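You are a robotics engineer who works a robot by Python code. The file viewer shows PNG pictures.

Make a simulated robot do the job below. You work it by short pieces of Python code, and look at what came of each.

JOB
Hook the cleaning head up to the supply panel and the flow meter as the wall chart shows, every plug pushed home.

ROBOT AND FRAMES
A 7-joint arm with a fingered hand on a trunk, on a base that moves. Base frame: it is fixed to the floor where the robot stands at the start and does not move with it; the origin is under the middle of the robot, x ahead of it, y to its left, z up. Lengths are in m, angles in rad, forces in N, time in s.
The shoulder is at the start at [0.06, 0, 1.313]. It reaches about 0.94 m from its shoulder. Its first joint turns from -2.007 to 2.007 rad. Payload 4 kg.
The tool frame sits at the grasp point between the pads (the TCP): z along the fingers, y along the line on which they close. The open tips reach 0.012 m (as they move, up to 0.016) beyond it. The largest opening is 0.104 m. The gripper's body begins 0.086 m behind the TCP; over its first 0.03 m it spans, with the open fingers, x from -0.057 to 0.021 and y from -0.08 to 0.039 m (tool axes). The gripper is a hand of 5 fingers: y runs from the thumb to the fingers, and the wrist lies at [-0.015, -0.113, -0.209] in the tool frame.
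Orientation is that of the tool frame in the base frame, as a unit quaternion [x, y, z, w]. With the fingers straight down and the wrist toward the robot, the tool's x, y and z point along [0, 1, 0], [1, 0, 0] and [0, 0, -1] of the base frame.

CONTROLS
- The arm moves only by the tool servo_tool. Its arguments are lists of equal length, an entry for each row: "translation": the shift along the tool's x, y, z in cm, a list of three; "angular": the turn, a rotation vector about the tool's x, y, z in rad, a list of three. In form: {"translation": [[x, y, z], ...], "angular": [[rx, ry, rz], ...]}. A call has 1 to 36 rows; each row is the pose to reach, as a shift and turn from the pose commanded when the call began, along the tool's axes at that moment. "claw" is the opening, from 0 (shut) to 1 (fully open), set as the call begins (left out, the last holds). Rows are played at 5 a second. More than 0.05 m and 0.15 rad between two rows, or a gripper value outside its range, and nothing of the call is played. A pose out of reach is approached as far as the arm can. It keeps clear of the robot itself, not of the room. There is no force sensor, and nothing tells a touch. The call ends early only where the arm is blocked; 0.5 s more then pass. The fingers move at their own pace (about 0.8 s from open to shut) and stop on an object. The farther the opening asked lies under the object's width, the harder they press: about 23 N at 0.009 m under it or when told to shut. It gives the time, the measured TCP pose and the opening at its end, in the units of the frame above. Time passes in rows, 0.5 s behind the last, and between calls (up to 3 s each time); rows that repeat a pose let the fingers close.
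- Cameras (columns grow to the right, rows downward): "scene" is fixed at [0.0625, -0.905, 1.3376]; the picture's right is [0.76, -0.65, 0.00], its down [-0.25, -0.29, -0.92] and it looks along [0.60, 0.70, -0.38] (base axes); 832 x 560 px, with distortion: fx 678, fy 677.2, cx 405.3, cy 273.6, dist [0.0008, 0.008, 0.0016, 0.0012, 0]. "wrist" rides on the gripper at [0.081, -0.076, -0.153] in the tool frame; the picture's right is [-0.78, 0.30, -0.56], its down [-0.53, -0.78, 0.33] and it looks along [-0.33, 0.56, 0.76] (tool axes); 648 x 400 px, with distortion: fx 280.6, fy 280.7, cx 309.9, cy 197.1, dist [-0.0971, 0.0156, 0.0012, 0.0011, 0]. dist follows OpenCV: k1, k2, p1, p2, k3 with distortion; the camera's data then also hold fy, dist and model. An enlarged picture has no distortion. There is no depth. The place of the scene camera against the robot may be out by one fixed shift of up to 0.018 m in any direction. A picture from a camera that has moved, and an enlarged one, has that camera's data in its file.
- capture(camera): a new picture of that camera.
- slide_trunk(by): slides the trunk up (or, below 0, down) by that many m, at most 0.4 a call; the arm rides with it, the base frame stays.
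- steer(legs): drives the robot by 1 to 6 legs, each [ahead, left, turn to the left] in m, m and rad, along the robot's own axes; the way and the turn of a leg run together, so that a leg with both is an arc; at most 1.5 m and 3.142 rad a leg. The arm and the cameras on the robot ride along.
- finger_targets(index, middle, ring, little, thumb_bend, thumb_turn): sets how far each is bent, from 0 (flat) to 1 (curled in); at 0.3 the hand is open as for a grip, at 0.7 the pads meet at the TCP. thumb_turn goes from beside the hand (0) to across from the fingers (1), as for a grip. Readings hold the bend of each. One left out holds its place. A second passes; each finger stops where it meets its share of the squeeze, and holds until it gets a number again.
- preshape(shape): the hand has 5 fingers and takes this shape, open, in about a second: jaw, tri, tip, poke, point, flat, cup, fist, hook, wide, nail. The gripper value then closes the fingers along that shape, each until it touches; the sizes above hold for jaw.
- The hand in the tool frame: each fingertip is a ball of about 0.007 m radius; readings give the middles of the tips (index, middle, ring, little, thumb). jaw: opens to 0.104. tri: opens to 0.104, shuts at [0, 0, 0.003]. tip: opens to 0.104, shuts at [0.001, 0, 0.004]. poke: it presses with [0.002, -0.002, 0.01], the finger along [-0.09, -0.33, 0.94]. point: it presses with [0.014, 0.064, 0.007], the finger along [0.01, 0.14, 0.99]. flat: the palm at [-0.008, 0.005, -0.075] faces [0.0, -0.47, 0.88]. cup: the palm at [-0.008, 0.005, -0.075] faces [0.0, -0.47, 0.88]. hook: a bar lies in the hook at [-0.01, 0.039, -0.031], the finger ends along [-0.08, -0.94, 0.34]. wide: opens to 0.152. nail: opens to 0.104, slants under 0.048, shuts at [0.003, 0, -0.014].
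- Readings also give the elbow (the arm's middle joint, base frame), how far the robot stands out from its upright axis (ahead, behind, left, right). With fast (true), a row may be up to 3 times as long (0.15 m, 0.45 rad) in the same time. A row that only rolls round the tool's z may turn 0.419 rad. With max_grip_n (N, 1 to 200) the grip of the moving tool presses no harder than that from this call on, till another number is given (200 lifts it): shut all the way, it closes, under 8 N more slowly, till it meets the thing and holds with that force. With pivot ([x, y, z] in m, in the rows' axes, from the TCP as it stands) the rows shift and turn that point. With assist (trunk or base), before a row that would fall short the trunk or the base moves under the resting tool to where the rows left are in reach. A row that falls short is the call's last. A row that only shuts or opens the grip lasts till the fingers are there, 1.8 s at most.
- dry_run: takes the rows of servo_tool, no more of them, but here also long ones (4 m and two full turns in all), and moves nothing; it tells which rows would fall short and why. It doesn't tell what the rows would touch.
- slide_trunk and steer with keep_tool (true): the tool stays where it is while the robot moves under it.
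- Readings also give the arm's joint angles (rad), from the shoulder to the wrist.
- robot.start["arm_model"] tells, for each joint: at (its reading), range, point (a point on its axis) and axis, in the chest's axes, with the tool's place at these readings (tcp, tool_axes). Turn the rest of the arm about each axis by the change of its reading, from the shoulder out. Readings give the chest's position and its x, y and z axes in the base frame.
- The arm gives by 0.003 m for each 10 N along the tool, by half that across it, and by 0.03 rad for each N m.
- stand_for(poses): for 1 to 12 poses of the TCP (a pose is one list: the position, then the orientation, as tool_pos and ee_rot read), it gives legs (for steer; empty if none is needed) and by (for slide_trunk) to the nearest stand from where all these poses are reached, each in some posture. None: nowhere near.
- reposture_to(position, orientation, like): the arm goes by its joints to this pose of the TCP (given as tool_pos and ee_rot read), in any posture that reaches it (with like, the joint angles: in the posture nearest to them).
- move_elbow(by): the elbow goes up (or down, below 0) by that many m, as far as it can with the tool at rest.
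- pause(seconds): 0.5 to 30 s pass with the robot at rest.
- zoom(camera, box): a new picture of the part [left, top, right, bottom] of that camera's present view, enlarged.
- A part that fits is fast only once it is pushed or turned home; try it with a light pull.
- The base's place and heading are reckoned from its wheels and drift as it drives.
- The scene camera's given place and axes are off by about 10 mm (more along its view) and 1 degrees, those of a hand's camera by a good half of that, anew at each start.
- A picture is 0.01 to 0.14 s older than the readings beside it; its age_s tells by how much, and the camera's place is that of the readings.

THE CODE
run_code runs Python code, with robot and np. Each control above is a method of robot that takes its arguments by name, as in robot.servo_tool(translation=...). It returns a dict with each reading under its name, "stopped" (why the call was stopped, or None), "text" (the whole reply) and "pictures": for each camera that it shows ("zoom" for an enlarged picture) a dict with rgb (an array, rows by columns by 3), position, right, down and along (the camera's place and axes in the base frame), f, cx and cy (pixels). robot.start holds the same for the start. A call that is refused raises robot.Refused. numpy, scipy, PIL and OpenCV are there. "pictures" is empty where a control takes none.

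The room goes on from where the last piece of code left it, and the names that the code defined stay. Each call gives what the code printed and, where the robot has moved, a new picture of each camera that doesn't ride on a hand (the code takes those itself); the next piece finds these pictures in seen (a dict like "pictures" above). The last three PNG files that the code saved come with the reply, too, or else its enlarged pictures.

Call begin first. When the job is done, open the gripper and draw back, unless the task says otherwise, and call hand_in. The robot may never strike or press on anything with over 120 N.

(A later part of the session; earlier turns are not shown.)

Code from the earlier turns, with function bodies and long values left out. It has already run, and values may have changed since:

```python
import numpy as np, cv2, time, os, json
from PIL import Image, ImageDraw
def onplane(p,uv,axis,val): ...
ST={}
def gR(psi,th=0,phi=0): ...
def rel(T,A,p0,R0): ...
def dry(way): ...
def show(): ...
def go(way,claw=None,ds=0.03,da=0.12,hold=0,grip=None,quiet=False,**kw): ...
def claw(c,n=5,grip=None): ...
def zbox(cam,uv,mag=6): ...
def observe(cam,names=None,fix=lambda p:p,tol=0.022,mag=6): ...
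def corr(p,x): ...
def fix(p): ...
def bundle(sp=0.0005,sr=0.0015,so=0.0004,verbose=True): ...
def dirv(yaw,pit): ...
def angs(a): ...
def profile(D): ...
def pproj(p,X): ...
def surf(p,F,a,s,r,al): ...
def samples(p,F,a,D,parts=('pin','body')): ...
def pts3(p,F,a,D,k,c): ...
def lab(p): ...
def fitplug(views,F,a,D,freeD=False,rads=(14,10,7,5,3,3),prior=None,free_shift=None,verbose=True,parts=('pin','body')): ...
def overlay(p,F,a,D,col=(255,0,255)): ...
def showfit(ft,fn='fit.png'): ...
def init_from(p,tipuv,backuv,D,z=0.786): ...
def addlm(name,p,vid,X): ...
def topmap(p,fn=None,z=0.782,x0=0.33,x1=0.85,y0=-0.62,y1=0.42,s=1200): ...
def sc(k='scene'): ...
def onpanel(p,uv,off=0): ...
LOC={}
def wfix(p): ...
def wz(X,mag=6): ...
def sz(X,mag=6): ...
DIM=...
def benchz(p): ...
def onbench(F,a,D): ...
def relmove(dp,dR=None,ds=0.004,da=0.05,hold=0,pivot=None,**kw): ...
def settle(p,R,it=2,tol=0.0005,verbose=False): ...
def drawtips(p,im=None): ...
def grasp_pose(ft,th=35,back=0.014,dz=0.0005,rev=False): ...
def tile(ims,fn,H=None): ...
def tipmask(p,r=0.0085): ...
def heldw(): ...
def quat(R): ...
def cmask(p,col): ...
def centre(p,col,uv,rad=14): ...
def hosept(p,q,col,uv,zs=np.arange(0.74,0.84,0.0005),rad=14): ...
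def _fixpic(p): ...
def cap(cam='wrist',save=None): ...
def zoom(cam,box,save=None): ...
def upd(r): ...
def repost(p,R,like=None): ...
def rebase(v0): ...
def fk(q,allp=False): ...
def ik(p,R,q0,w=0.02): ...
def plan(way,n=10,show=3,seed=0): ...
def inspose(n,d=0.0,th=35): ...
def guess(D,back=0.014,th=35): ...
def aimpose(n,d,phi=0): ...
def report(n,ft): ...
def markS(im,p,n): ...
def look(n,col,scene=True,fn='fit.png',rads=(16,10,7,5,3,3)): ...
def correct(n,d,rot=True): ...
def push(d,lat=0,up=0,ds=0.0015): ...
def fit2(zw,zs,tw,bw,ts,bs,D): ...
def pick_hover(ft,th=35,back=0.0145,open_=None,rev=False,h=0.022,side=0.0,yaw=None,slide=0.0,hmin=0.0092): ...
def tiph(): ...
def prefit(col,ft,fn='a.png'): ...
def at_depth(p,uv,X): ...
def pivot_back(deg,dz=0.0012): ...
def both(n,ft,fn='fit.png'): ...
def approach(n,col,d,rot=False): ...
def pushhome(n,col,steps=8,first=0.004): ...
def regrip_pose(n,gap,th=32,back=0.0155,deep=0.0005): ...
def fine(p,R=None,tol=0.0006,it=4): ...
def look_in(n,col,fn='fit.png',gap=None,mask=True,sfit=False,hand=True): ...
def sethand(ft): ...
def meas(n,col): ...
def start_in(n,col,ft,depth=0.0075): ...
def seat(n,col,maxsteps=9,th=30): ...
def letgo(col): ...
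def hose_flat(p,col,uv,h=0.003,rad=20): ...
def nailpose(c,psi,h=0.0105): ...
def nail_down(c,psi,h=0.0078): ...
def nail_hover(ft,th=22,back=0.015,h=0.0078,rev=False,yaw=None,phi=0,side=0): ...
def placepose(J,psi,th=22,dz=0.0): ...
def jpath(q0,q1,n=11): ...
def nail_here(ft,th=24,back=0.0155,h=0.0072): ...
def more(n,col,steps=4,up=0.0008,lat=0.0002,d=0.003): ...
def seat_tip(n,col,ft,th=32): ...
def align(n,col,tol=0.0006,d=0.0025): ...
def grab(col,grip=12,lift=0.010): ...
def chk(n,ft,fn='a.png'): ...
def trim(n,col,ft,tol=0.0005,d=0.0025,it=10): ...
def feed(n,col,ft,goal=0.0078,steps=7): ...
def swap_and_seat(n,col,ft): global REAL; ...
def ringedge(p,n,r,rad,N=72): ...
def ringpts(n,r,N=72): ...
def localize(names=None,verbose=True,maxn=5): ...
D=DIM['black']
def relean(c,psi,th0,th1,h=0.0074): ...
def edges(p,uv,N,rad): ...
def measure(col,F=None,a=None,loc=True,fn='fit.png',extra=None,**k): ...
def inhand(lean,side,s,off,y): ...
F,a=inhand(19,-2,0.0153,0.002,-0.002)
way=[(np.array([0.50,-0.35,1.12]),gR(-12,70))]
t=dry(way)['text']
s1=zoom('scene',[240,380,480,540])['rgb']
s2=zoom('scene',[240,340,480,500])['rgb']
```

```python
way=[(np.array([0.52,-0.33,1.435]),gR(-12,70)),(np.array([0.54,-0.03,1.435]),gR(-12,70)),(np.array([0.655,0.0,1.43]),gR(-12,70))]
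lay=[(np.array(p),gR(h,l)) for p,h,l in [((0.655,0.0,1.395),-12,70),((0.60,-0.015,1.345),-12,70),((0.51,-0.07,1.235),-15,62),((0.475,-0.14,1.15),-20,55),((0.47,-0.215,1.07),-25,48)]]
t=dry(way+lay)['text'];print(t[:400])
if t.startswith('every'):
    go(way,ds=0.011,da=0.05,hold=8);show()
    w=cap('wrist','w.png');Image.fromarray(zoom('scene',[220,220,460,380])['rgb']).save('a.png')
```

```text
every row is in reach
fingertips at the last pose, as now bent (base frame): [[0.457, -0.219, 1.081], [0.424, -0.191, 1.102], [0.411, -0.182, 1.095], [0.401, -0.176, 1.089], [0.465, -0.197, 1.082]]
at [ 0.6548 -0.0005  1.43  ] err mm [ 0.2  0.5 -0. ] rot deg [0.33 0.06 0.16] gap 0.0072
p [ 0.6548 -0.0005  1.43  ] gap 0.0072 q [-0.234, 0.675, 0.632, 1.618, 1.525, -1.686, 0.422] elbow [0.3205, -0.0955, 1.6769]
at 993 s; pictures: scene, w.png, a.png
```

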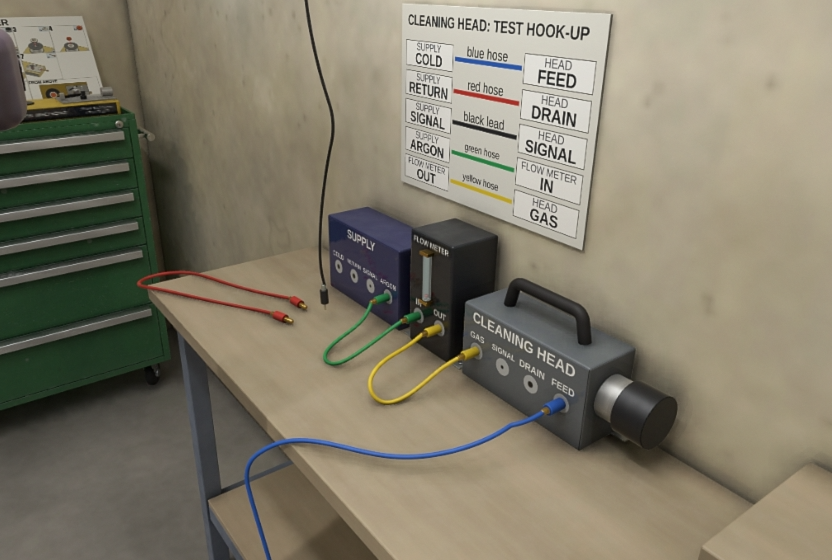

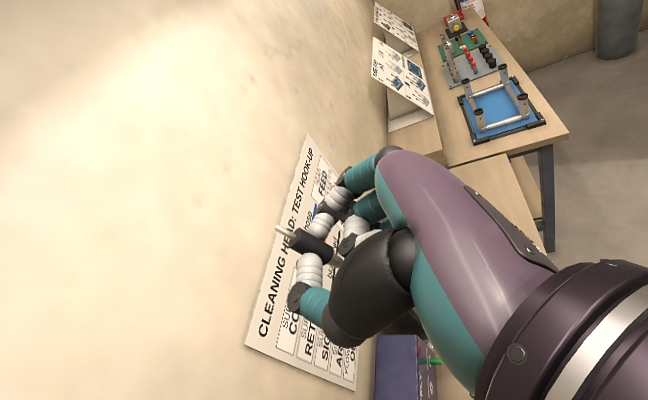

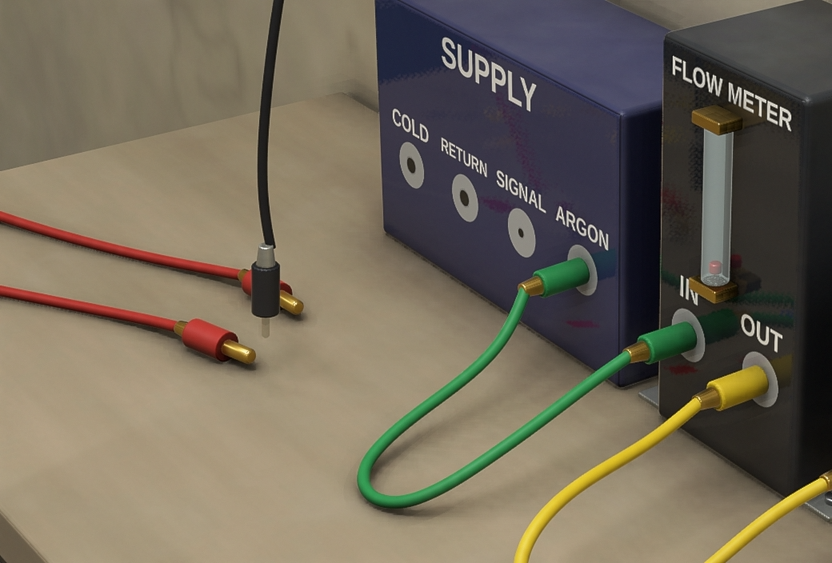

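```python
def hangtip(box=(270,270,360,330)):
    z=fix(zoom('scene',list(box)));m=cmask(z,'black').astype(np.uint8);m=cv2.morphologyEx(m,cv2.MORPH_OPEN,np.ones((35,35),np.uint8))
    n,lb,st,cen=cv2.connectedComponentsWithStats(m)
    return z,[(np.round(cen[i]),st[i,4]) for i in range(1,n) if st[i,4]<15000]
upd(robot.pause(seconds=15));ims=[]
for i in range(4):
    z,c=hangtip();print(c,[onplane(z,k[0],1,0.0) for k in c]);ims.append(z['rgb']);upd(robot.pause(seconds=0.5))
tile(ims,'a.png')
```

```text
[(array([409., 298.]), np.int32(8251))] [array([0.6186, 0.    , 0.8291])]
[(array([409., 298.]), np.int32(8264))] [array([0.6186, 0.    , 0.8291])]
[(array([409., 298.]), np.int32(8253))] [array([0.6186, 0.    , 0.8291])]
[(array([409., 298.]), np.int32(8248))] [array([0.6186, 0.    , 0.8291])]
at 1014 s; pictures: scene, a.png
```

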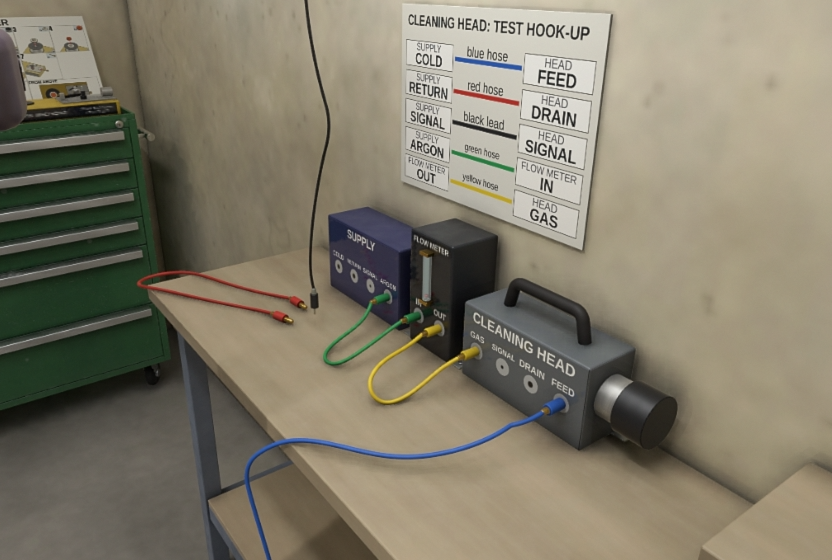

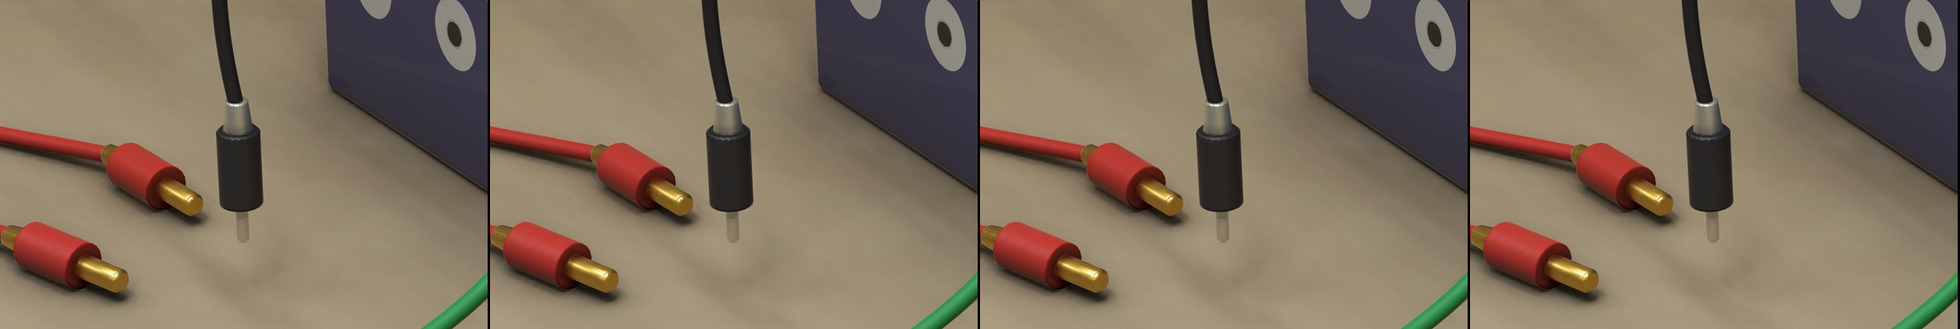

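```python
go((np.array([0.685,-0.012,1.425]),gR(-12,70)),ds=0.003,hold=20,quiet=True)
lay=[(np.array(p),gR(h,l)) for p,h,l in [((0.678,-0.013,1.408),-12,70),((0.65,-0.018,1.38),-12,70),((0.59,-0.03,1.33),-12,70),((0.52,-0.07,1.24),-15,62)]]
go(lay,ds=0.008,da=0.05,hold=2);show()
topmap(cap('scene'),'map.png');
```

```text
at [ 0.5202 -0.0713  1.2375] err mm [-0.2  1.3  2.5] rot deg [ 0.05  0.18 -0.08] gap 0.0069
p [ 0.5202 -0.0713  1.2375] gap 0.0069 q [-0.209, 0.89, 0.621, 2.079, 1.571, -1.662, 1.002] elbow [0.3721, -0.0901, 1.6268]
at 1028 s; pictures: scene, map.png
```

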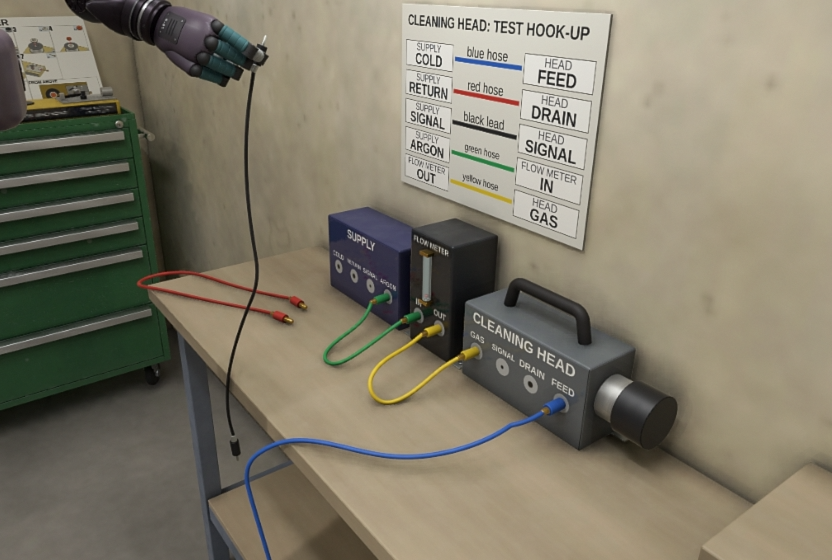

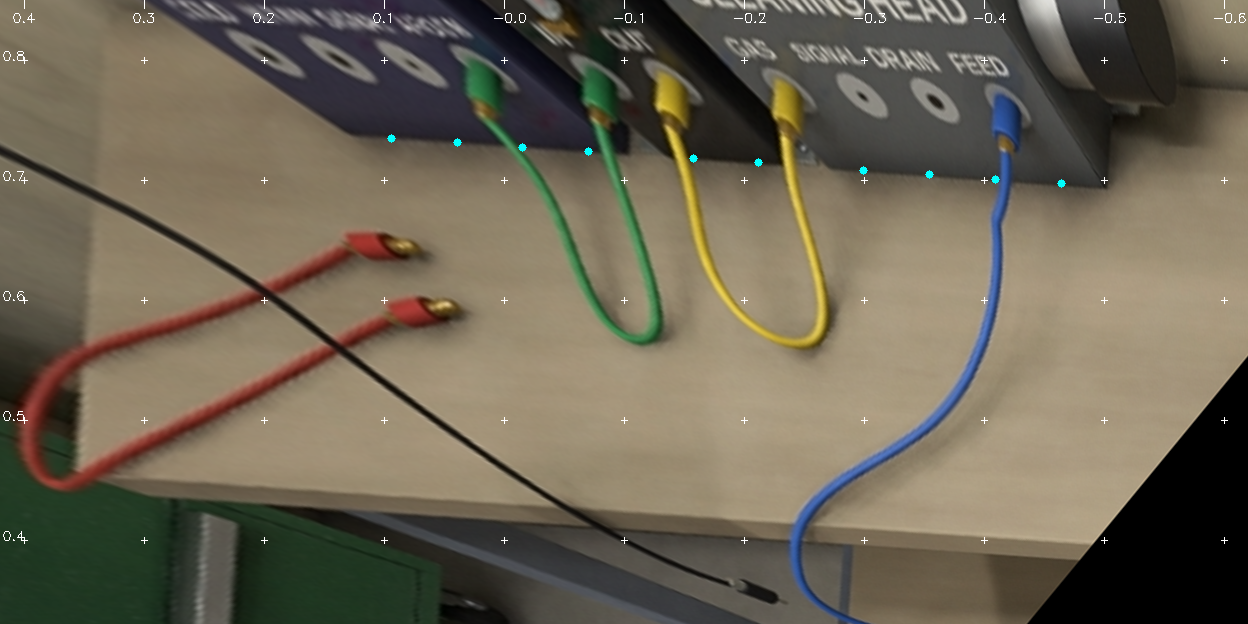

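```python
way=[(np.array([0.50,-0.07,1.33]),gR(-12,70)),(np.array([0.50,-0.07,1.435]),gR(-12,70)),(np.array([0.55,-0.10,1.44]),gR(-12,70))]
go(way,ds=0.008,da=0.05,hold=2);upd(robot.pause(seconds=8))
def shot(): return cap('scene')['rgb'][0:460,200:480].copy()
ims=[shot()]
for h,l in [(35,70),(35,95),(-12,105)]:
    wv=[(np.array([0.55,-0.10,1.44]),gR(h,l))];t=dry(wv)['text'];print(h,l,t[:150])
    if t.startswith('every'): go(wv,da=0.04,hold=2);upd(robot.pause(seconds=6));ims.append(shot());show()
tile(ims,'a.png');Image.fromarray(zoom('wrist',zbox('wrist',(315,245),4))['rgb']).save('b.png')
```

```text
at [ 0.5493 -0.0986  1.4415] err mm [ 0.7 -1.4 -1.5] rot deg [ 0.16 -0.08  0.19] gap 0.0075
35 70 every row is in reach
fingertips at the last pose, as now bent (base frame): [[0.546, -0.113, 1.447], [0.501, -0.13, 1.451], [0.49, -0.135, 1.438], [0
at [ 0.5519 -0.1005  1.4391] err mm [-1.9  0.5  0.9] rot deg [-0.01  0.11  0.09] gap 0.0071
p [ 0.552  -0.1002  1.439 ] gap 0.007 q [0.307, -0.087, 0.412, 2.466, 0.293, -0.552, 1.185] elbow [0.0767, -0.1348, 1.7518]
35 95 every row is in reach
fingertips at the last pose, as now bent (base frame): [[0.542, -0.114, 1.442], [0.499, -0.129, 1.426], [0.493, -0.13, 1.41], [0
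at [ 0.5508 -0.0999  1.441 ] err mm [-0.8 -0.1 -1. ] rot deg [-0.62 -0.01 -0.26] gap 0.007
p [ 0.5507 -0.0999  1.4411] gap 0.0067 q [0.311, 0.304, 0.436, 2.545, 0.133, -1.34, 1.468] elbow [0.2076, -0.1775, 1.7389]
-12 105 every row is in reach
fingertips at the last pose, as now bent (base frame): [[0.531, -0.105, 1.439], [0.494, -0.085, 1.416], [0.492, -0.082, 1.399], 
at [ 0.5491 -0.0992  1.4391] err mm [ 0.9 -0.8  0.9] rot deg [ 0.42 -0.33  0.12] gap 0.0067
p [ 0.5492 -0.099   1.4392] gap 0.0067 q [-0.332, 0.627, 0.354, 2.142, 1.325, -1.918, 1.278] elbow [0.3017, -0.0787, 1.6884]
at 1079 s; pictures: scene, a.png, b.png
```

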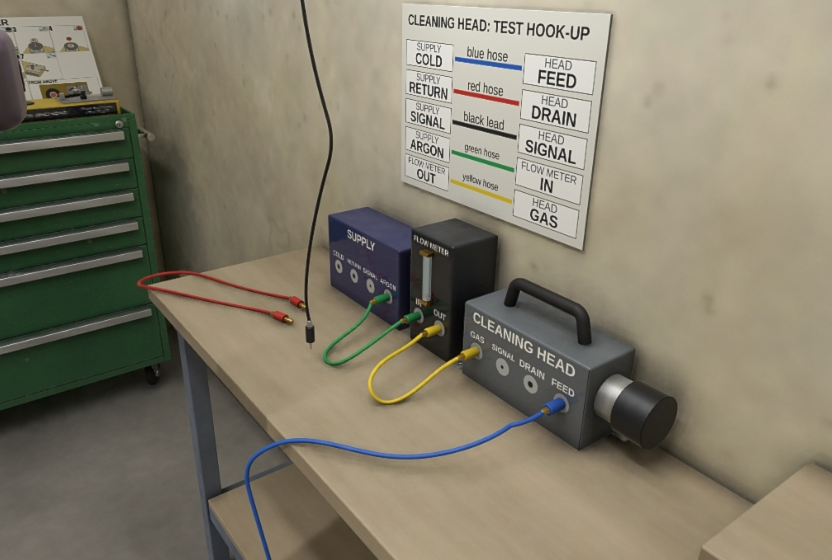

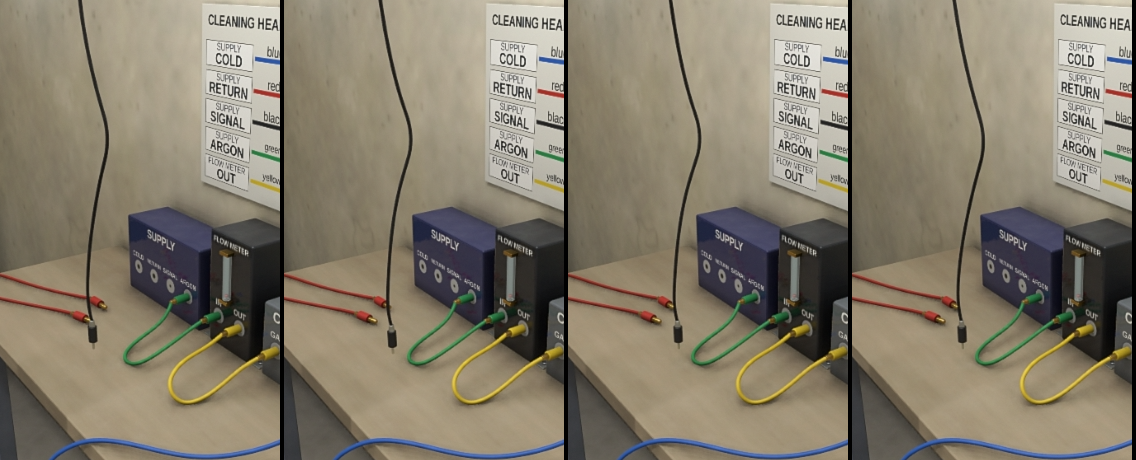

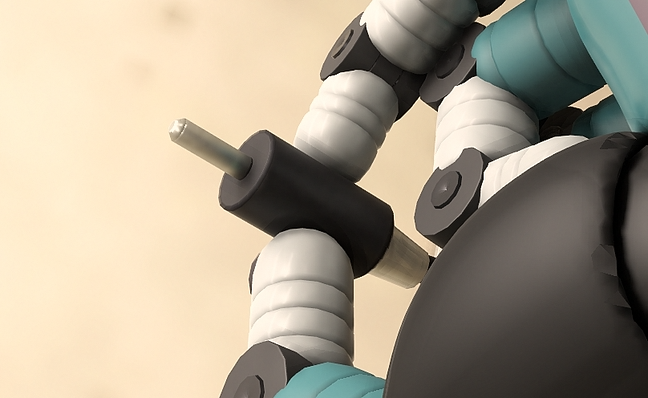

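```python
Rh=gR(-12,80)
go([(np.array([0.55,-0.06,1.44]),Rh),(np.array([0.55,0.01,1.44]),Rh)],ds=0.006,da=0.04,hold=2);upd(robot.pause(seconds=8))
ims=[shot()]
for p in [(0.55,-0.005,1.408),(0.545,-0.05,1.39),(0.535,-0.11,1.38),(0.52,-0.17,1.38)]:
    go((np.array(p),Rh),ds=0.005,hold=1,quiet=True);ims.append(shot())
tile(ims,'a.png');show()
```

```text
at [0.5502 0.0088 1.4408] err mm [-0.2  1.2 -0.8] rot deg [-0.17  0.15 -0.15] gap 0.0074
p [ 0.5227 -0.1702  1.3794] gap 0.0076 q [-0.223, 0.408, 0.314, 2.365, 1.393, -1.471, 1.061] elbow [0.2424, -0.1151, 1.7254]
at 1106 s; pictures: scene, a.png
```

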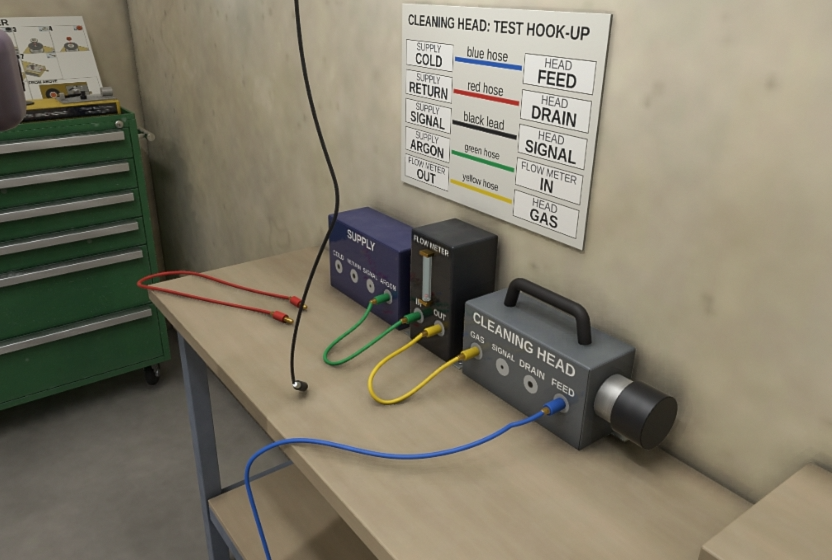

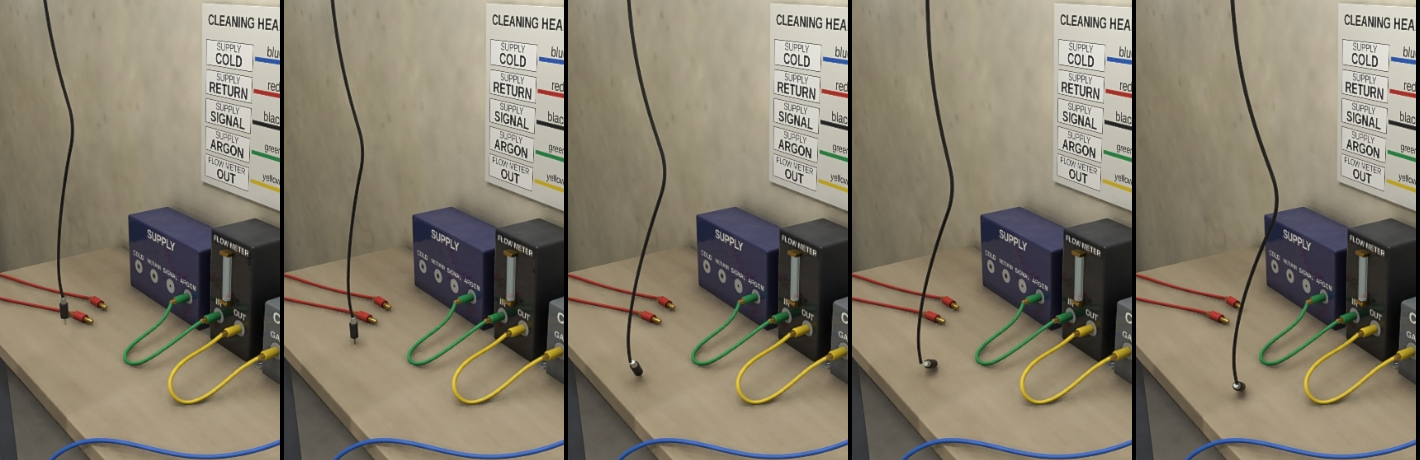

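```python
go([(np.array([0.54,-0.16,1.44]),Rh),(np.array([0.54,-0.02,1.44]),Rh),(np.array([0.64,0.02,1.44]),Rh)],ds=0.007,da=0.04,hold=2);upd(robot.pause(seconds=8))
ims=[shot()]
for p in [(0.65,0.01,1.405),(0.65,-0.04,1.375),(0.645,-0.11,1.34),(0.635,-0.18,1.29)]:
    go((np.array(p),Rh),ds=0.006,hold=1,quiet=True);ims.append(shot())
tile(ims,'a.png');show();topmap(cap('scene'),'map.png');
```

```text
at [0.6384 0.019  1.4379] err mm [1.6 1.  2.1] rot deg [0.18 0.11 0.15] gap 0.0071
p [ 0.6362 -0.181   1.2913] gap 0.007 q [-0.164, 0.817, 0.201, 2.014, 1.185, -1.436, 1.112] elbow [0.3586, -0.1087, 1.6429]
at 1139 s; pictures: scene, a.png, map.png
```

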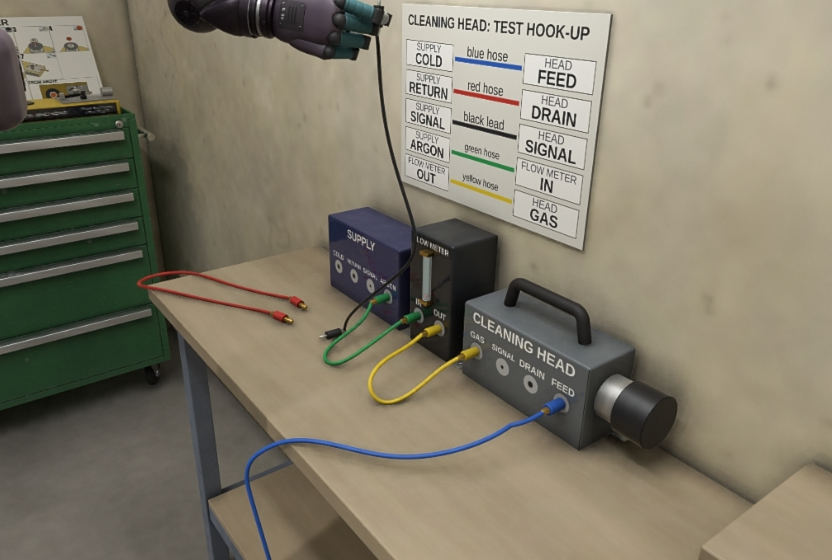

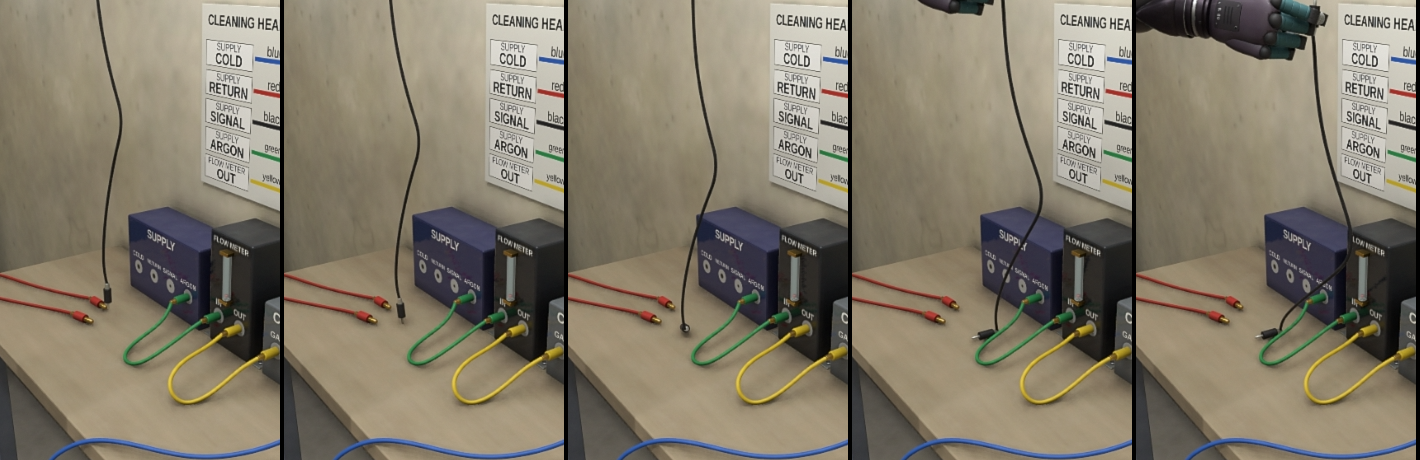

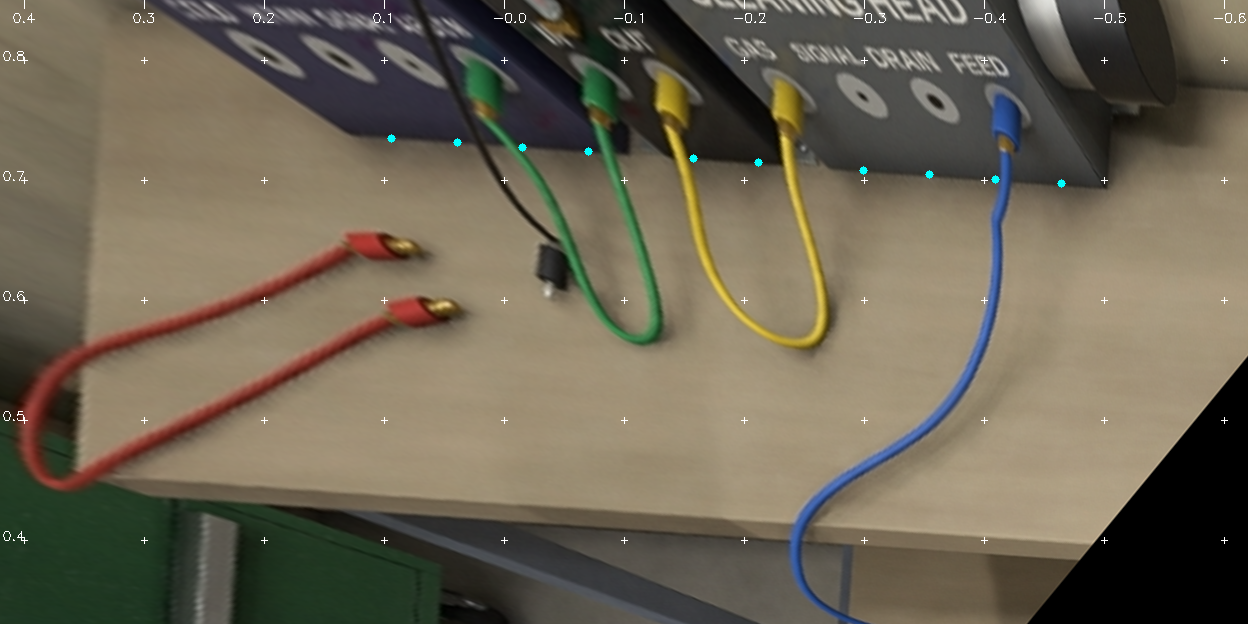

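```python
pts=[((0.56,-0.18,1.28),-12,75),((0.49,-0.19,1.24),-14,65),((0.46,-0.22,1.16),-18,55),((0.47,-0.27,1.07),-22,45)]
wv=[(np.array(p),gR(h,l)) for p,h,l in pts];print(dry(wv)['text'][:200]);ims=[]
for k in wv:
    go(k,ds=0.006,da=0.04,hold=1,quiet=True);ims.append(cap('scene')['rgb'][60:520,180:520].copy())
tile(ims,'a.png');show();topmap(cap('scene'),'map.png');
```

```text
every row is in reach
fingertips at the last pose, as now bent (base frame): [[0.458, -0.274, 1.081], [0.425, -0.248, 1.104], [0.41, -0.24, 1.097], [0.4, -0.233, 1.092], [0.465, -0.251, 1.081]]
p [ 0.4714 -0.2707  1.0676] gap 0.0067 q [0.014, 1.143, 0.157, 2.178, 1.197, -1.168, 1.161] elbow [0.4227, -0.1505, 1.5458]
at 1156 s; pictures: scene, a.png, map.png
```

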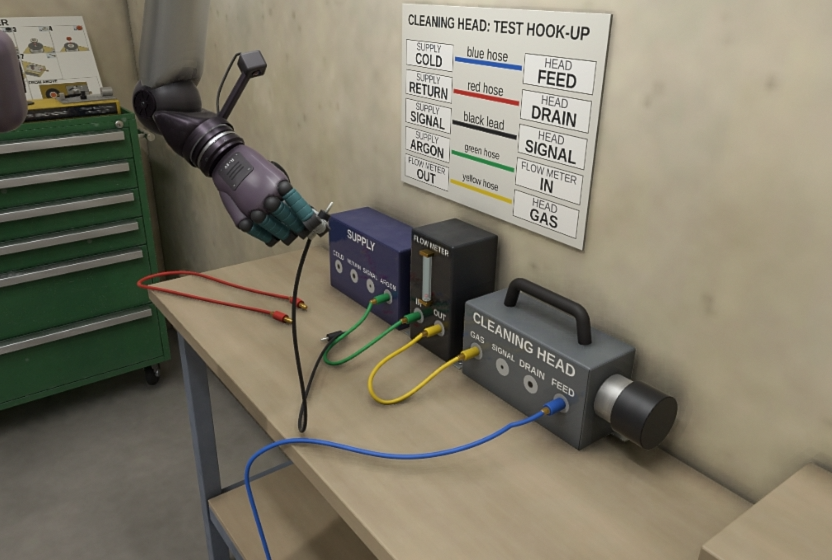

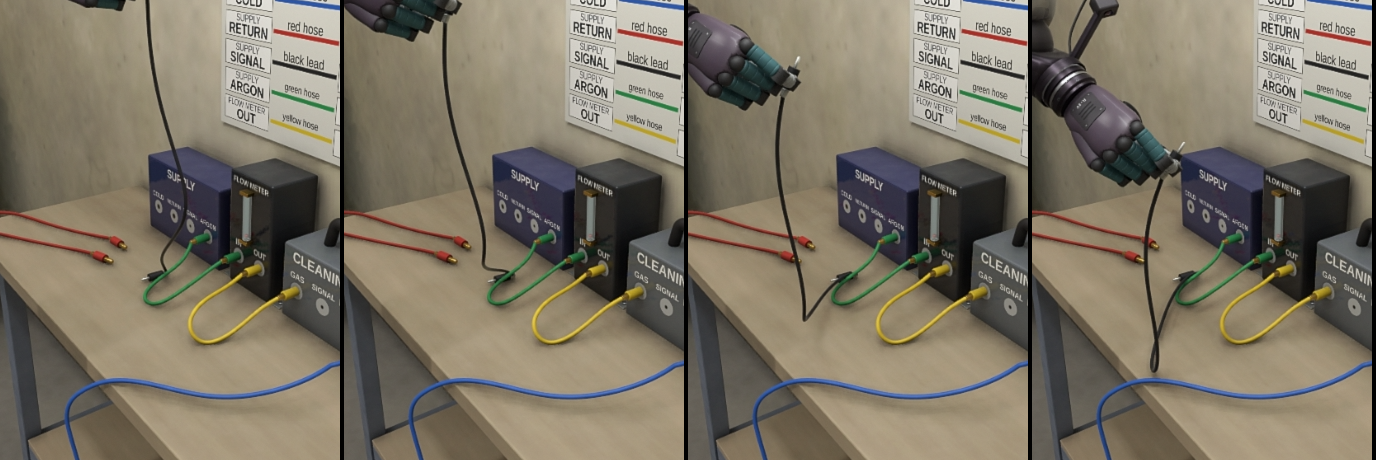

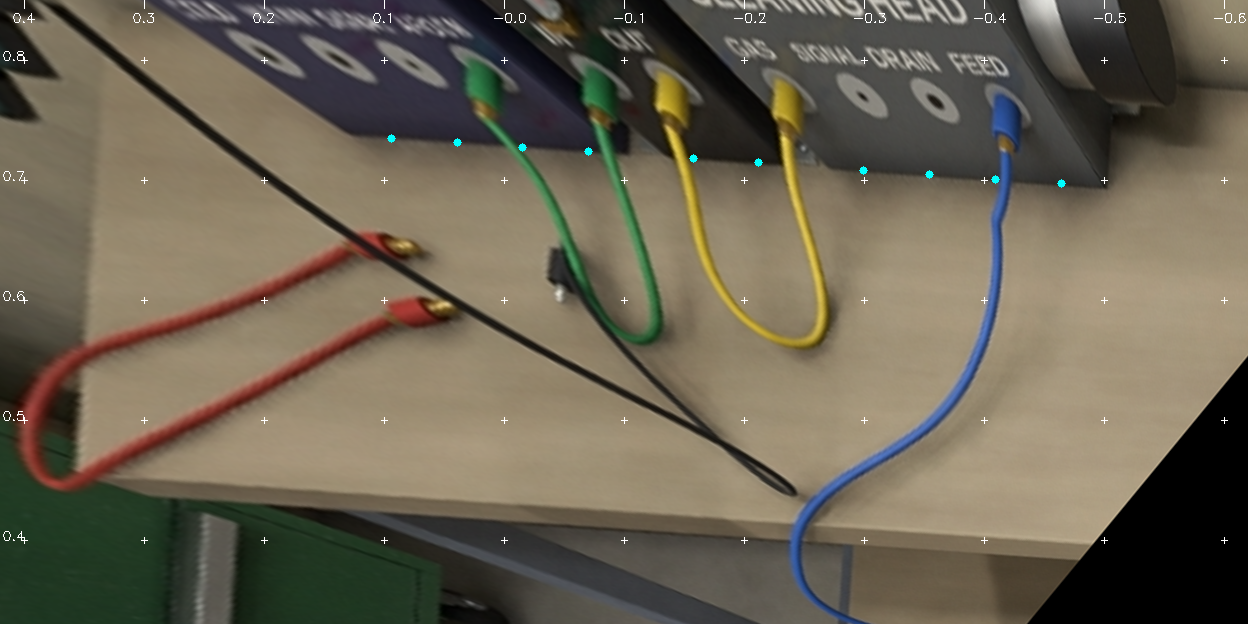

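```python
go((np.array([0.52,-0.30,1.02]),gR(-25,38)),ds=0.006,da=0.04,hold=1,quiet=True)
r=upd(robot.slide_trunk(by=-0.30,keep_tool=True));show();print(ST['r']['chest position'])
pts=[((0.575,-0.335,0.94),-25,30),((0.615,-0.355,0.87),-25,20),((0.63,-0.365,0.825),-25,10)]
wv=[(np.array(p),gR(h,l)) for p,h,l in pts];print(dry(wv)['text'][:200]);ims=[]
for k in wv:
    go(k,ds=0.006,da=0.04,hold=1,quiet=True);ims.append(cap('scene')['rgb'][160:540,220:600].copy())
tile(ims,'b.png');show();topmap(cap('scene'),'map.png');localize()
Image.fromarray(zoom('wrist',zbox('wrist',(315,245),4))['rgb']).save('a.png')
```

```text
p [ 0.5187 -0.3003  1.0198] gap 0.0067 q [0.237, 0.3, 0.304, 2.136, 1.871, -1.025, 0.038] elbow [0.2056, -0.1728, 1.4371]
[0.0484, -0.1449, 1.1035]
every row is in reach
fingertips at the last pose, as now bent (base frame): [[0.625, -0.372, 0.838], [0.612, -0.352, 0.881], [0.597, -0.343, 0.885], [0.586, -0.336, 0.888], [0.633, -0.349, 0.84]]
p [ 0.6302 -0.3632  0.8253] gap 0.0071 q [0.37, 1.031, 0.305, 1.408, 2.033, -1.098, -0.548] elbow [0.3885, -0.2536, 1.2848]
loc {} d [0. 0. 0. 0. 0. 0.] sd [0.7 0.7 0.7] tool [ 0.6305 -0.3648  0.8244] vs reading [ 0.2 -1.6 -0.9]
at 1175 s; pictures: scene, b.png, map.png, a.png
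```

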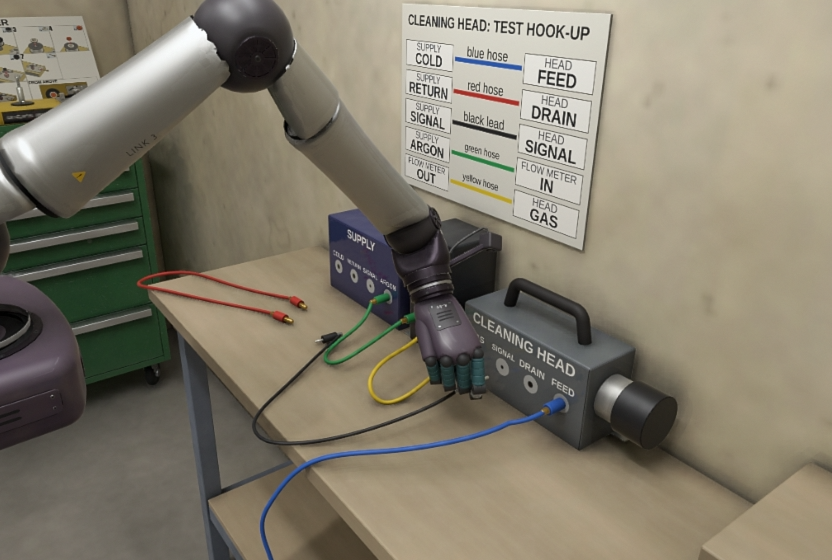

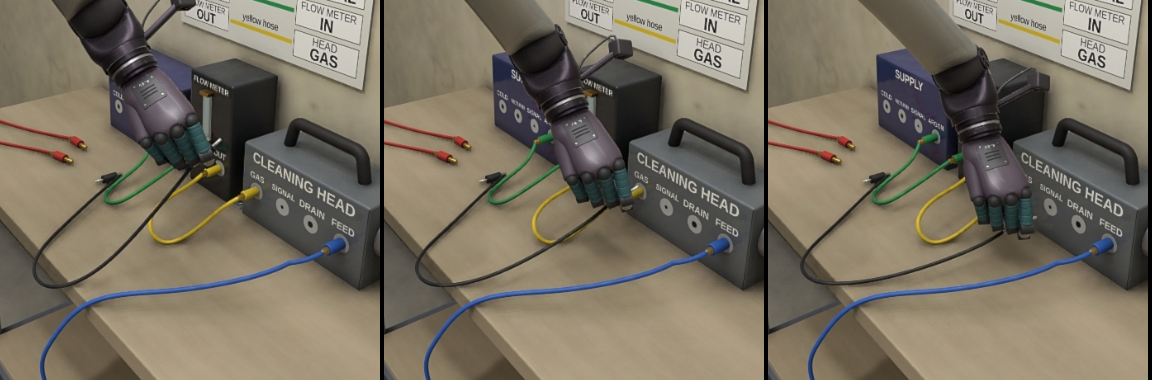

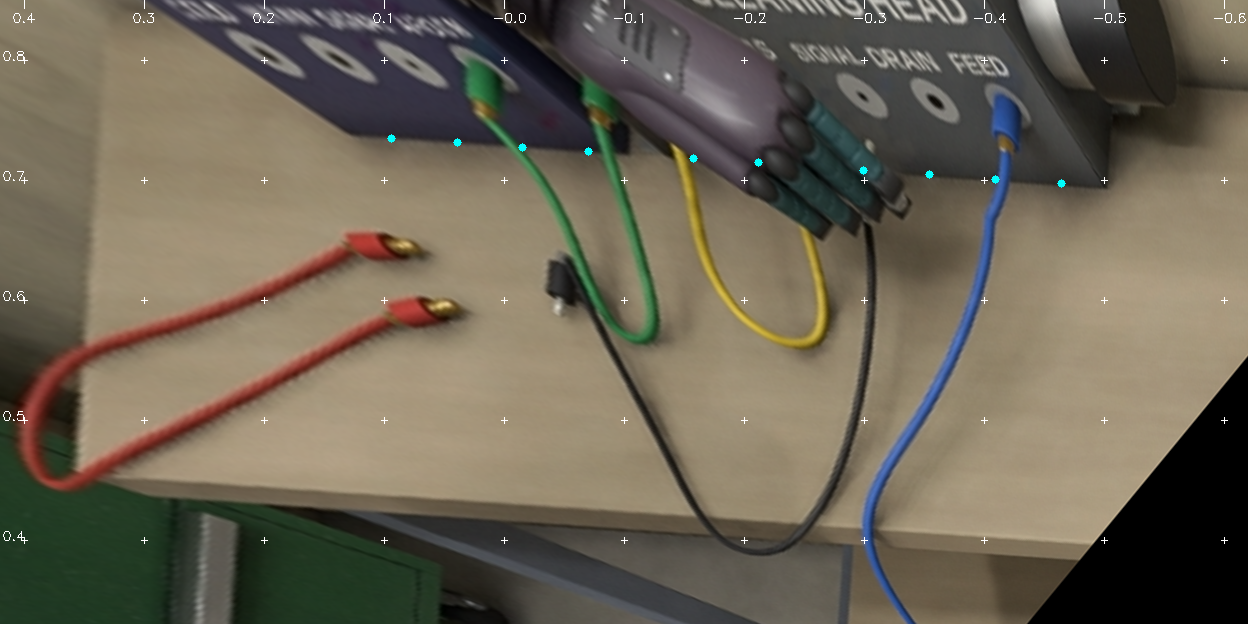

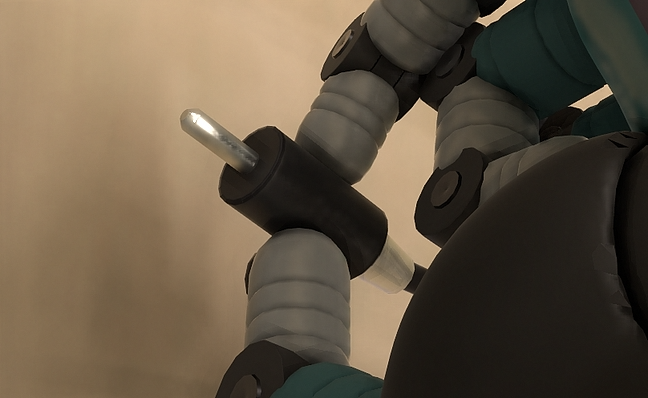

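```python
t=np.array(ST['r']['fingertips']);m=(t[0]+t[4])/2;c=np.array([0.632,-0.366]);C=np.array([c[0],c[1],benchz(c)+0.0078]);R1=gR(-10,24)
go([(C-R1@m+[0,0,0.03],R1)],ds=0.005,da=0.04,hold=2);localize()
relmove(C-R1@m+[0,0,0.008]-LOC['tp'],R1@LOC['tR'].T,ds=0.002,hold=2,max_grip_n=6);localize(maxn=3);print(tiph())
i1=zoom('wrist',zbox('wrist',(315,245),4))['rgb']
relmove(C-R1@m-LOC['tp'],ds=0.002,hold=2,max_grip_n=3);localize(maxn=3);print(tiph())
tile([i1,zoom('wrist',zbox('wrist',(315,245),4))['rgb'],sz(C,6)['rgb']],'a.png')
```

```text
at [ 0.635  -0.3695  0.8016] err mm [-0.9  0.7  0.5] rot deg [ 0.25 -0.39 -0.3 ] gap 0.0071
loc {'GAS': 56, 'HSIG': 72, 'DRAIN': 72, 'FEED': 55} d [ 0.12  0.39 -0.27  0.05  0.11 -0.54] sd [0.12 0.11 0.12] tool [ 0.6342 -0.3698  0.8014] vs reading [-0.8 -0.3 -0.2]
loc {'GAS': 51, 'HSIG': 72, 'DRAIN': 72, 'FEED': 55} d [-0.07  0.43 -1.04  0.7   0.52 -1.31] sd [0.1  0.09 0.1 ] tool [ 0.635  -0.3681  0.7798] vs reading [-0.4  0.7 -1.3]
[15.3 16.1]
loc {'GAS': 54, 'HSIG': 71, 'DRAIN': 72, 'FEED': 55} d [-0.35  0.64 -1.13 -0.2   0.25 -0.27] sd [0.1  0.08 0.1 ] tool [ 0.6346 -0.3684  0.7748] vs reading [-0.8 -0.2 -1.6]
[11.1 12.2]
at 1181 s; pictures: scene, a.png
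```

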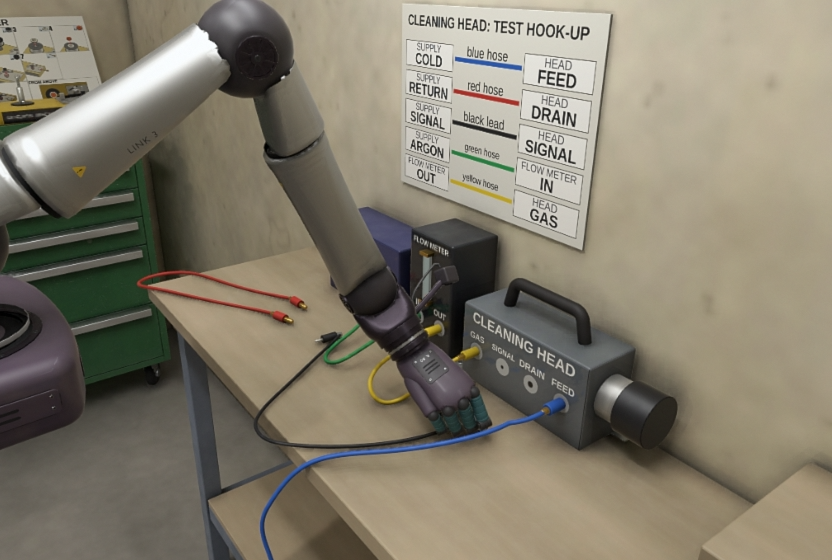

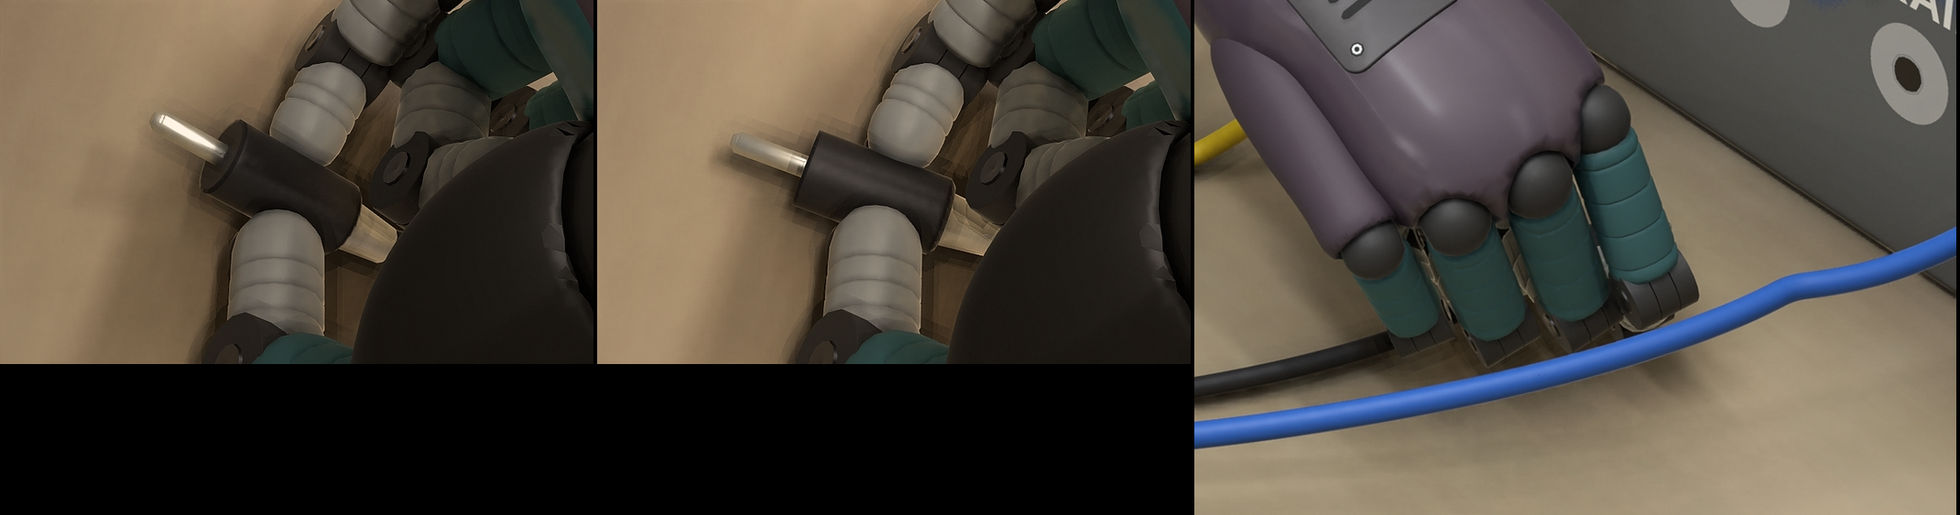

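```python
claw(0.215,n=5);localize(verbose=False,maxn=3)
F,a=inhand(24,0,0.0153,0.004,-0.002)
def bench_fit(col,F,a,fn='a.png'):
    """plug lying on the bench, wrist view only, height fixed by the bench"""
    z=tipmask(wz(F-a*0.005,5));z['dark']=(col=='black');D=DIM[col]
    f=fitplug([z],F,a,D,rads=(30,20,14,10,7,5,3,3),verbose=False,parts=('body',),prior=lambda F,a,D:[v*6 for v in onbench(F,a,D)])
    sethand(f);print('inl %.2f'%f['inl'],f['F'],np.round(angs(f['a']),1))
    if fn: tile([drawtips(z,overlay(z,f['F'],f['a'],D)),sz(F,6)['rgb']],fn)
    return f
f=bench_fit('black',F,a,fn='b.png')
nail_here(f,th=26,back=0.016,h=0.007)
f=bench_fit('black',f['F'],f['a'])
```

```text
gap 0.022 tips [[0.0027, 0.0172, -0.0145], [-0.0079, -0.0044, -0.0531], [0.0034, -0.0178, -0.0162]] p [ 0.6344 -0.3672  0.7729]
in hand: F [16.1  4.5 -6.4] lean 24.2 side 22.1 s=-15.9 below pads 1.3 y -1.4 gap 0.022
inl 0.27 [ 0.6454 -0.3745  0.7851] [-31.9  -0. ]
tip heights [ 8.7 10.3] err [ 0.2  0.3 -3.1]
in hand: F [15.4  2.3 -5.7] lean 26.0 side 8.1 s=-15.2 below pads 1.8 y 0.1 gap 0.0226
inl 0.44 [ 0.6432 -0.3766  0.785 ] [-40.2   0. ]
at 1186 s; pictures: scene, b.png, a.png
```

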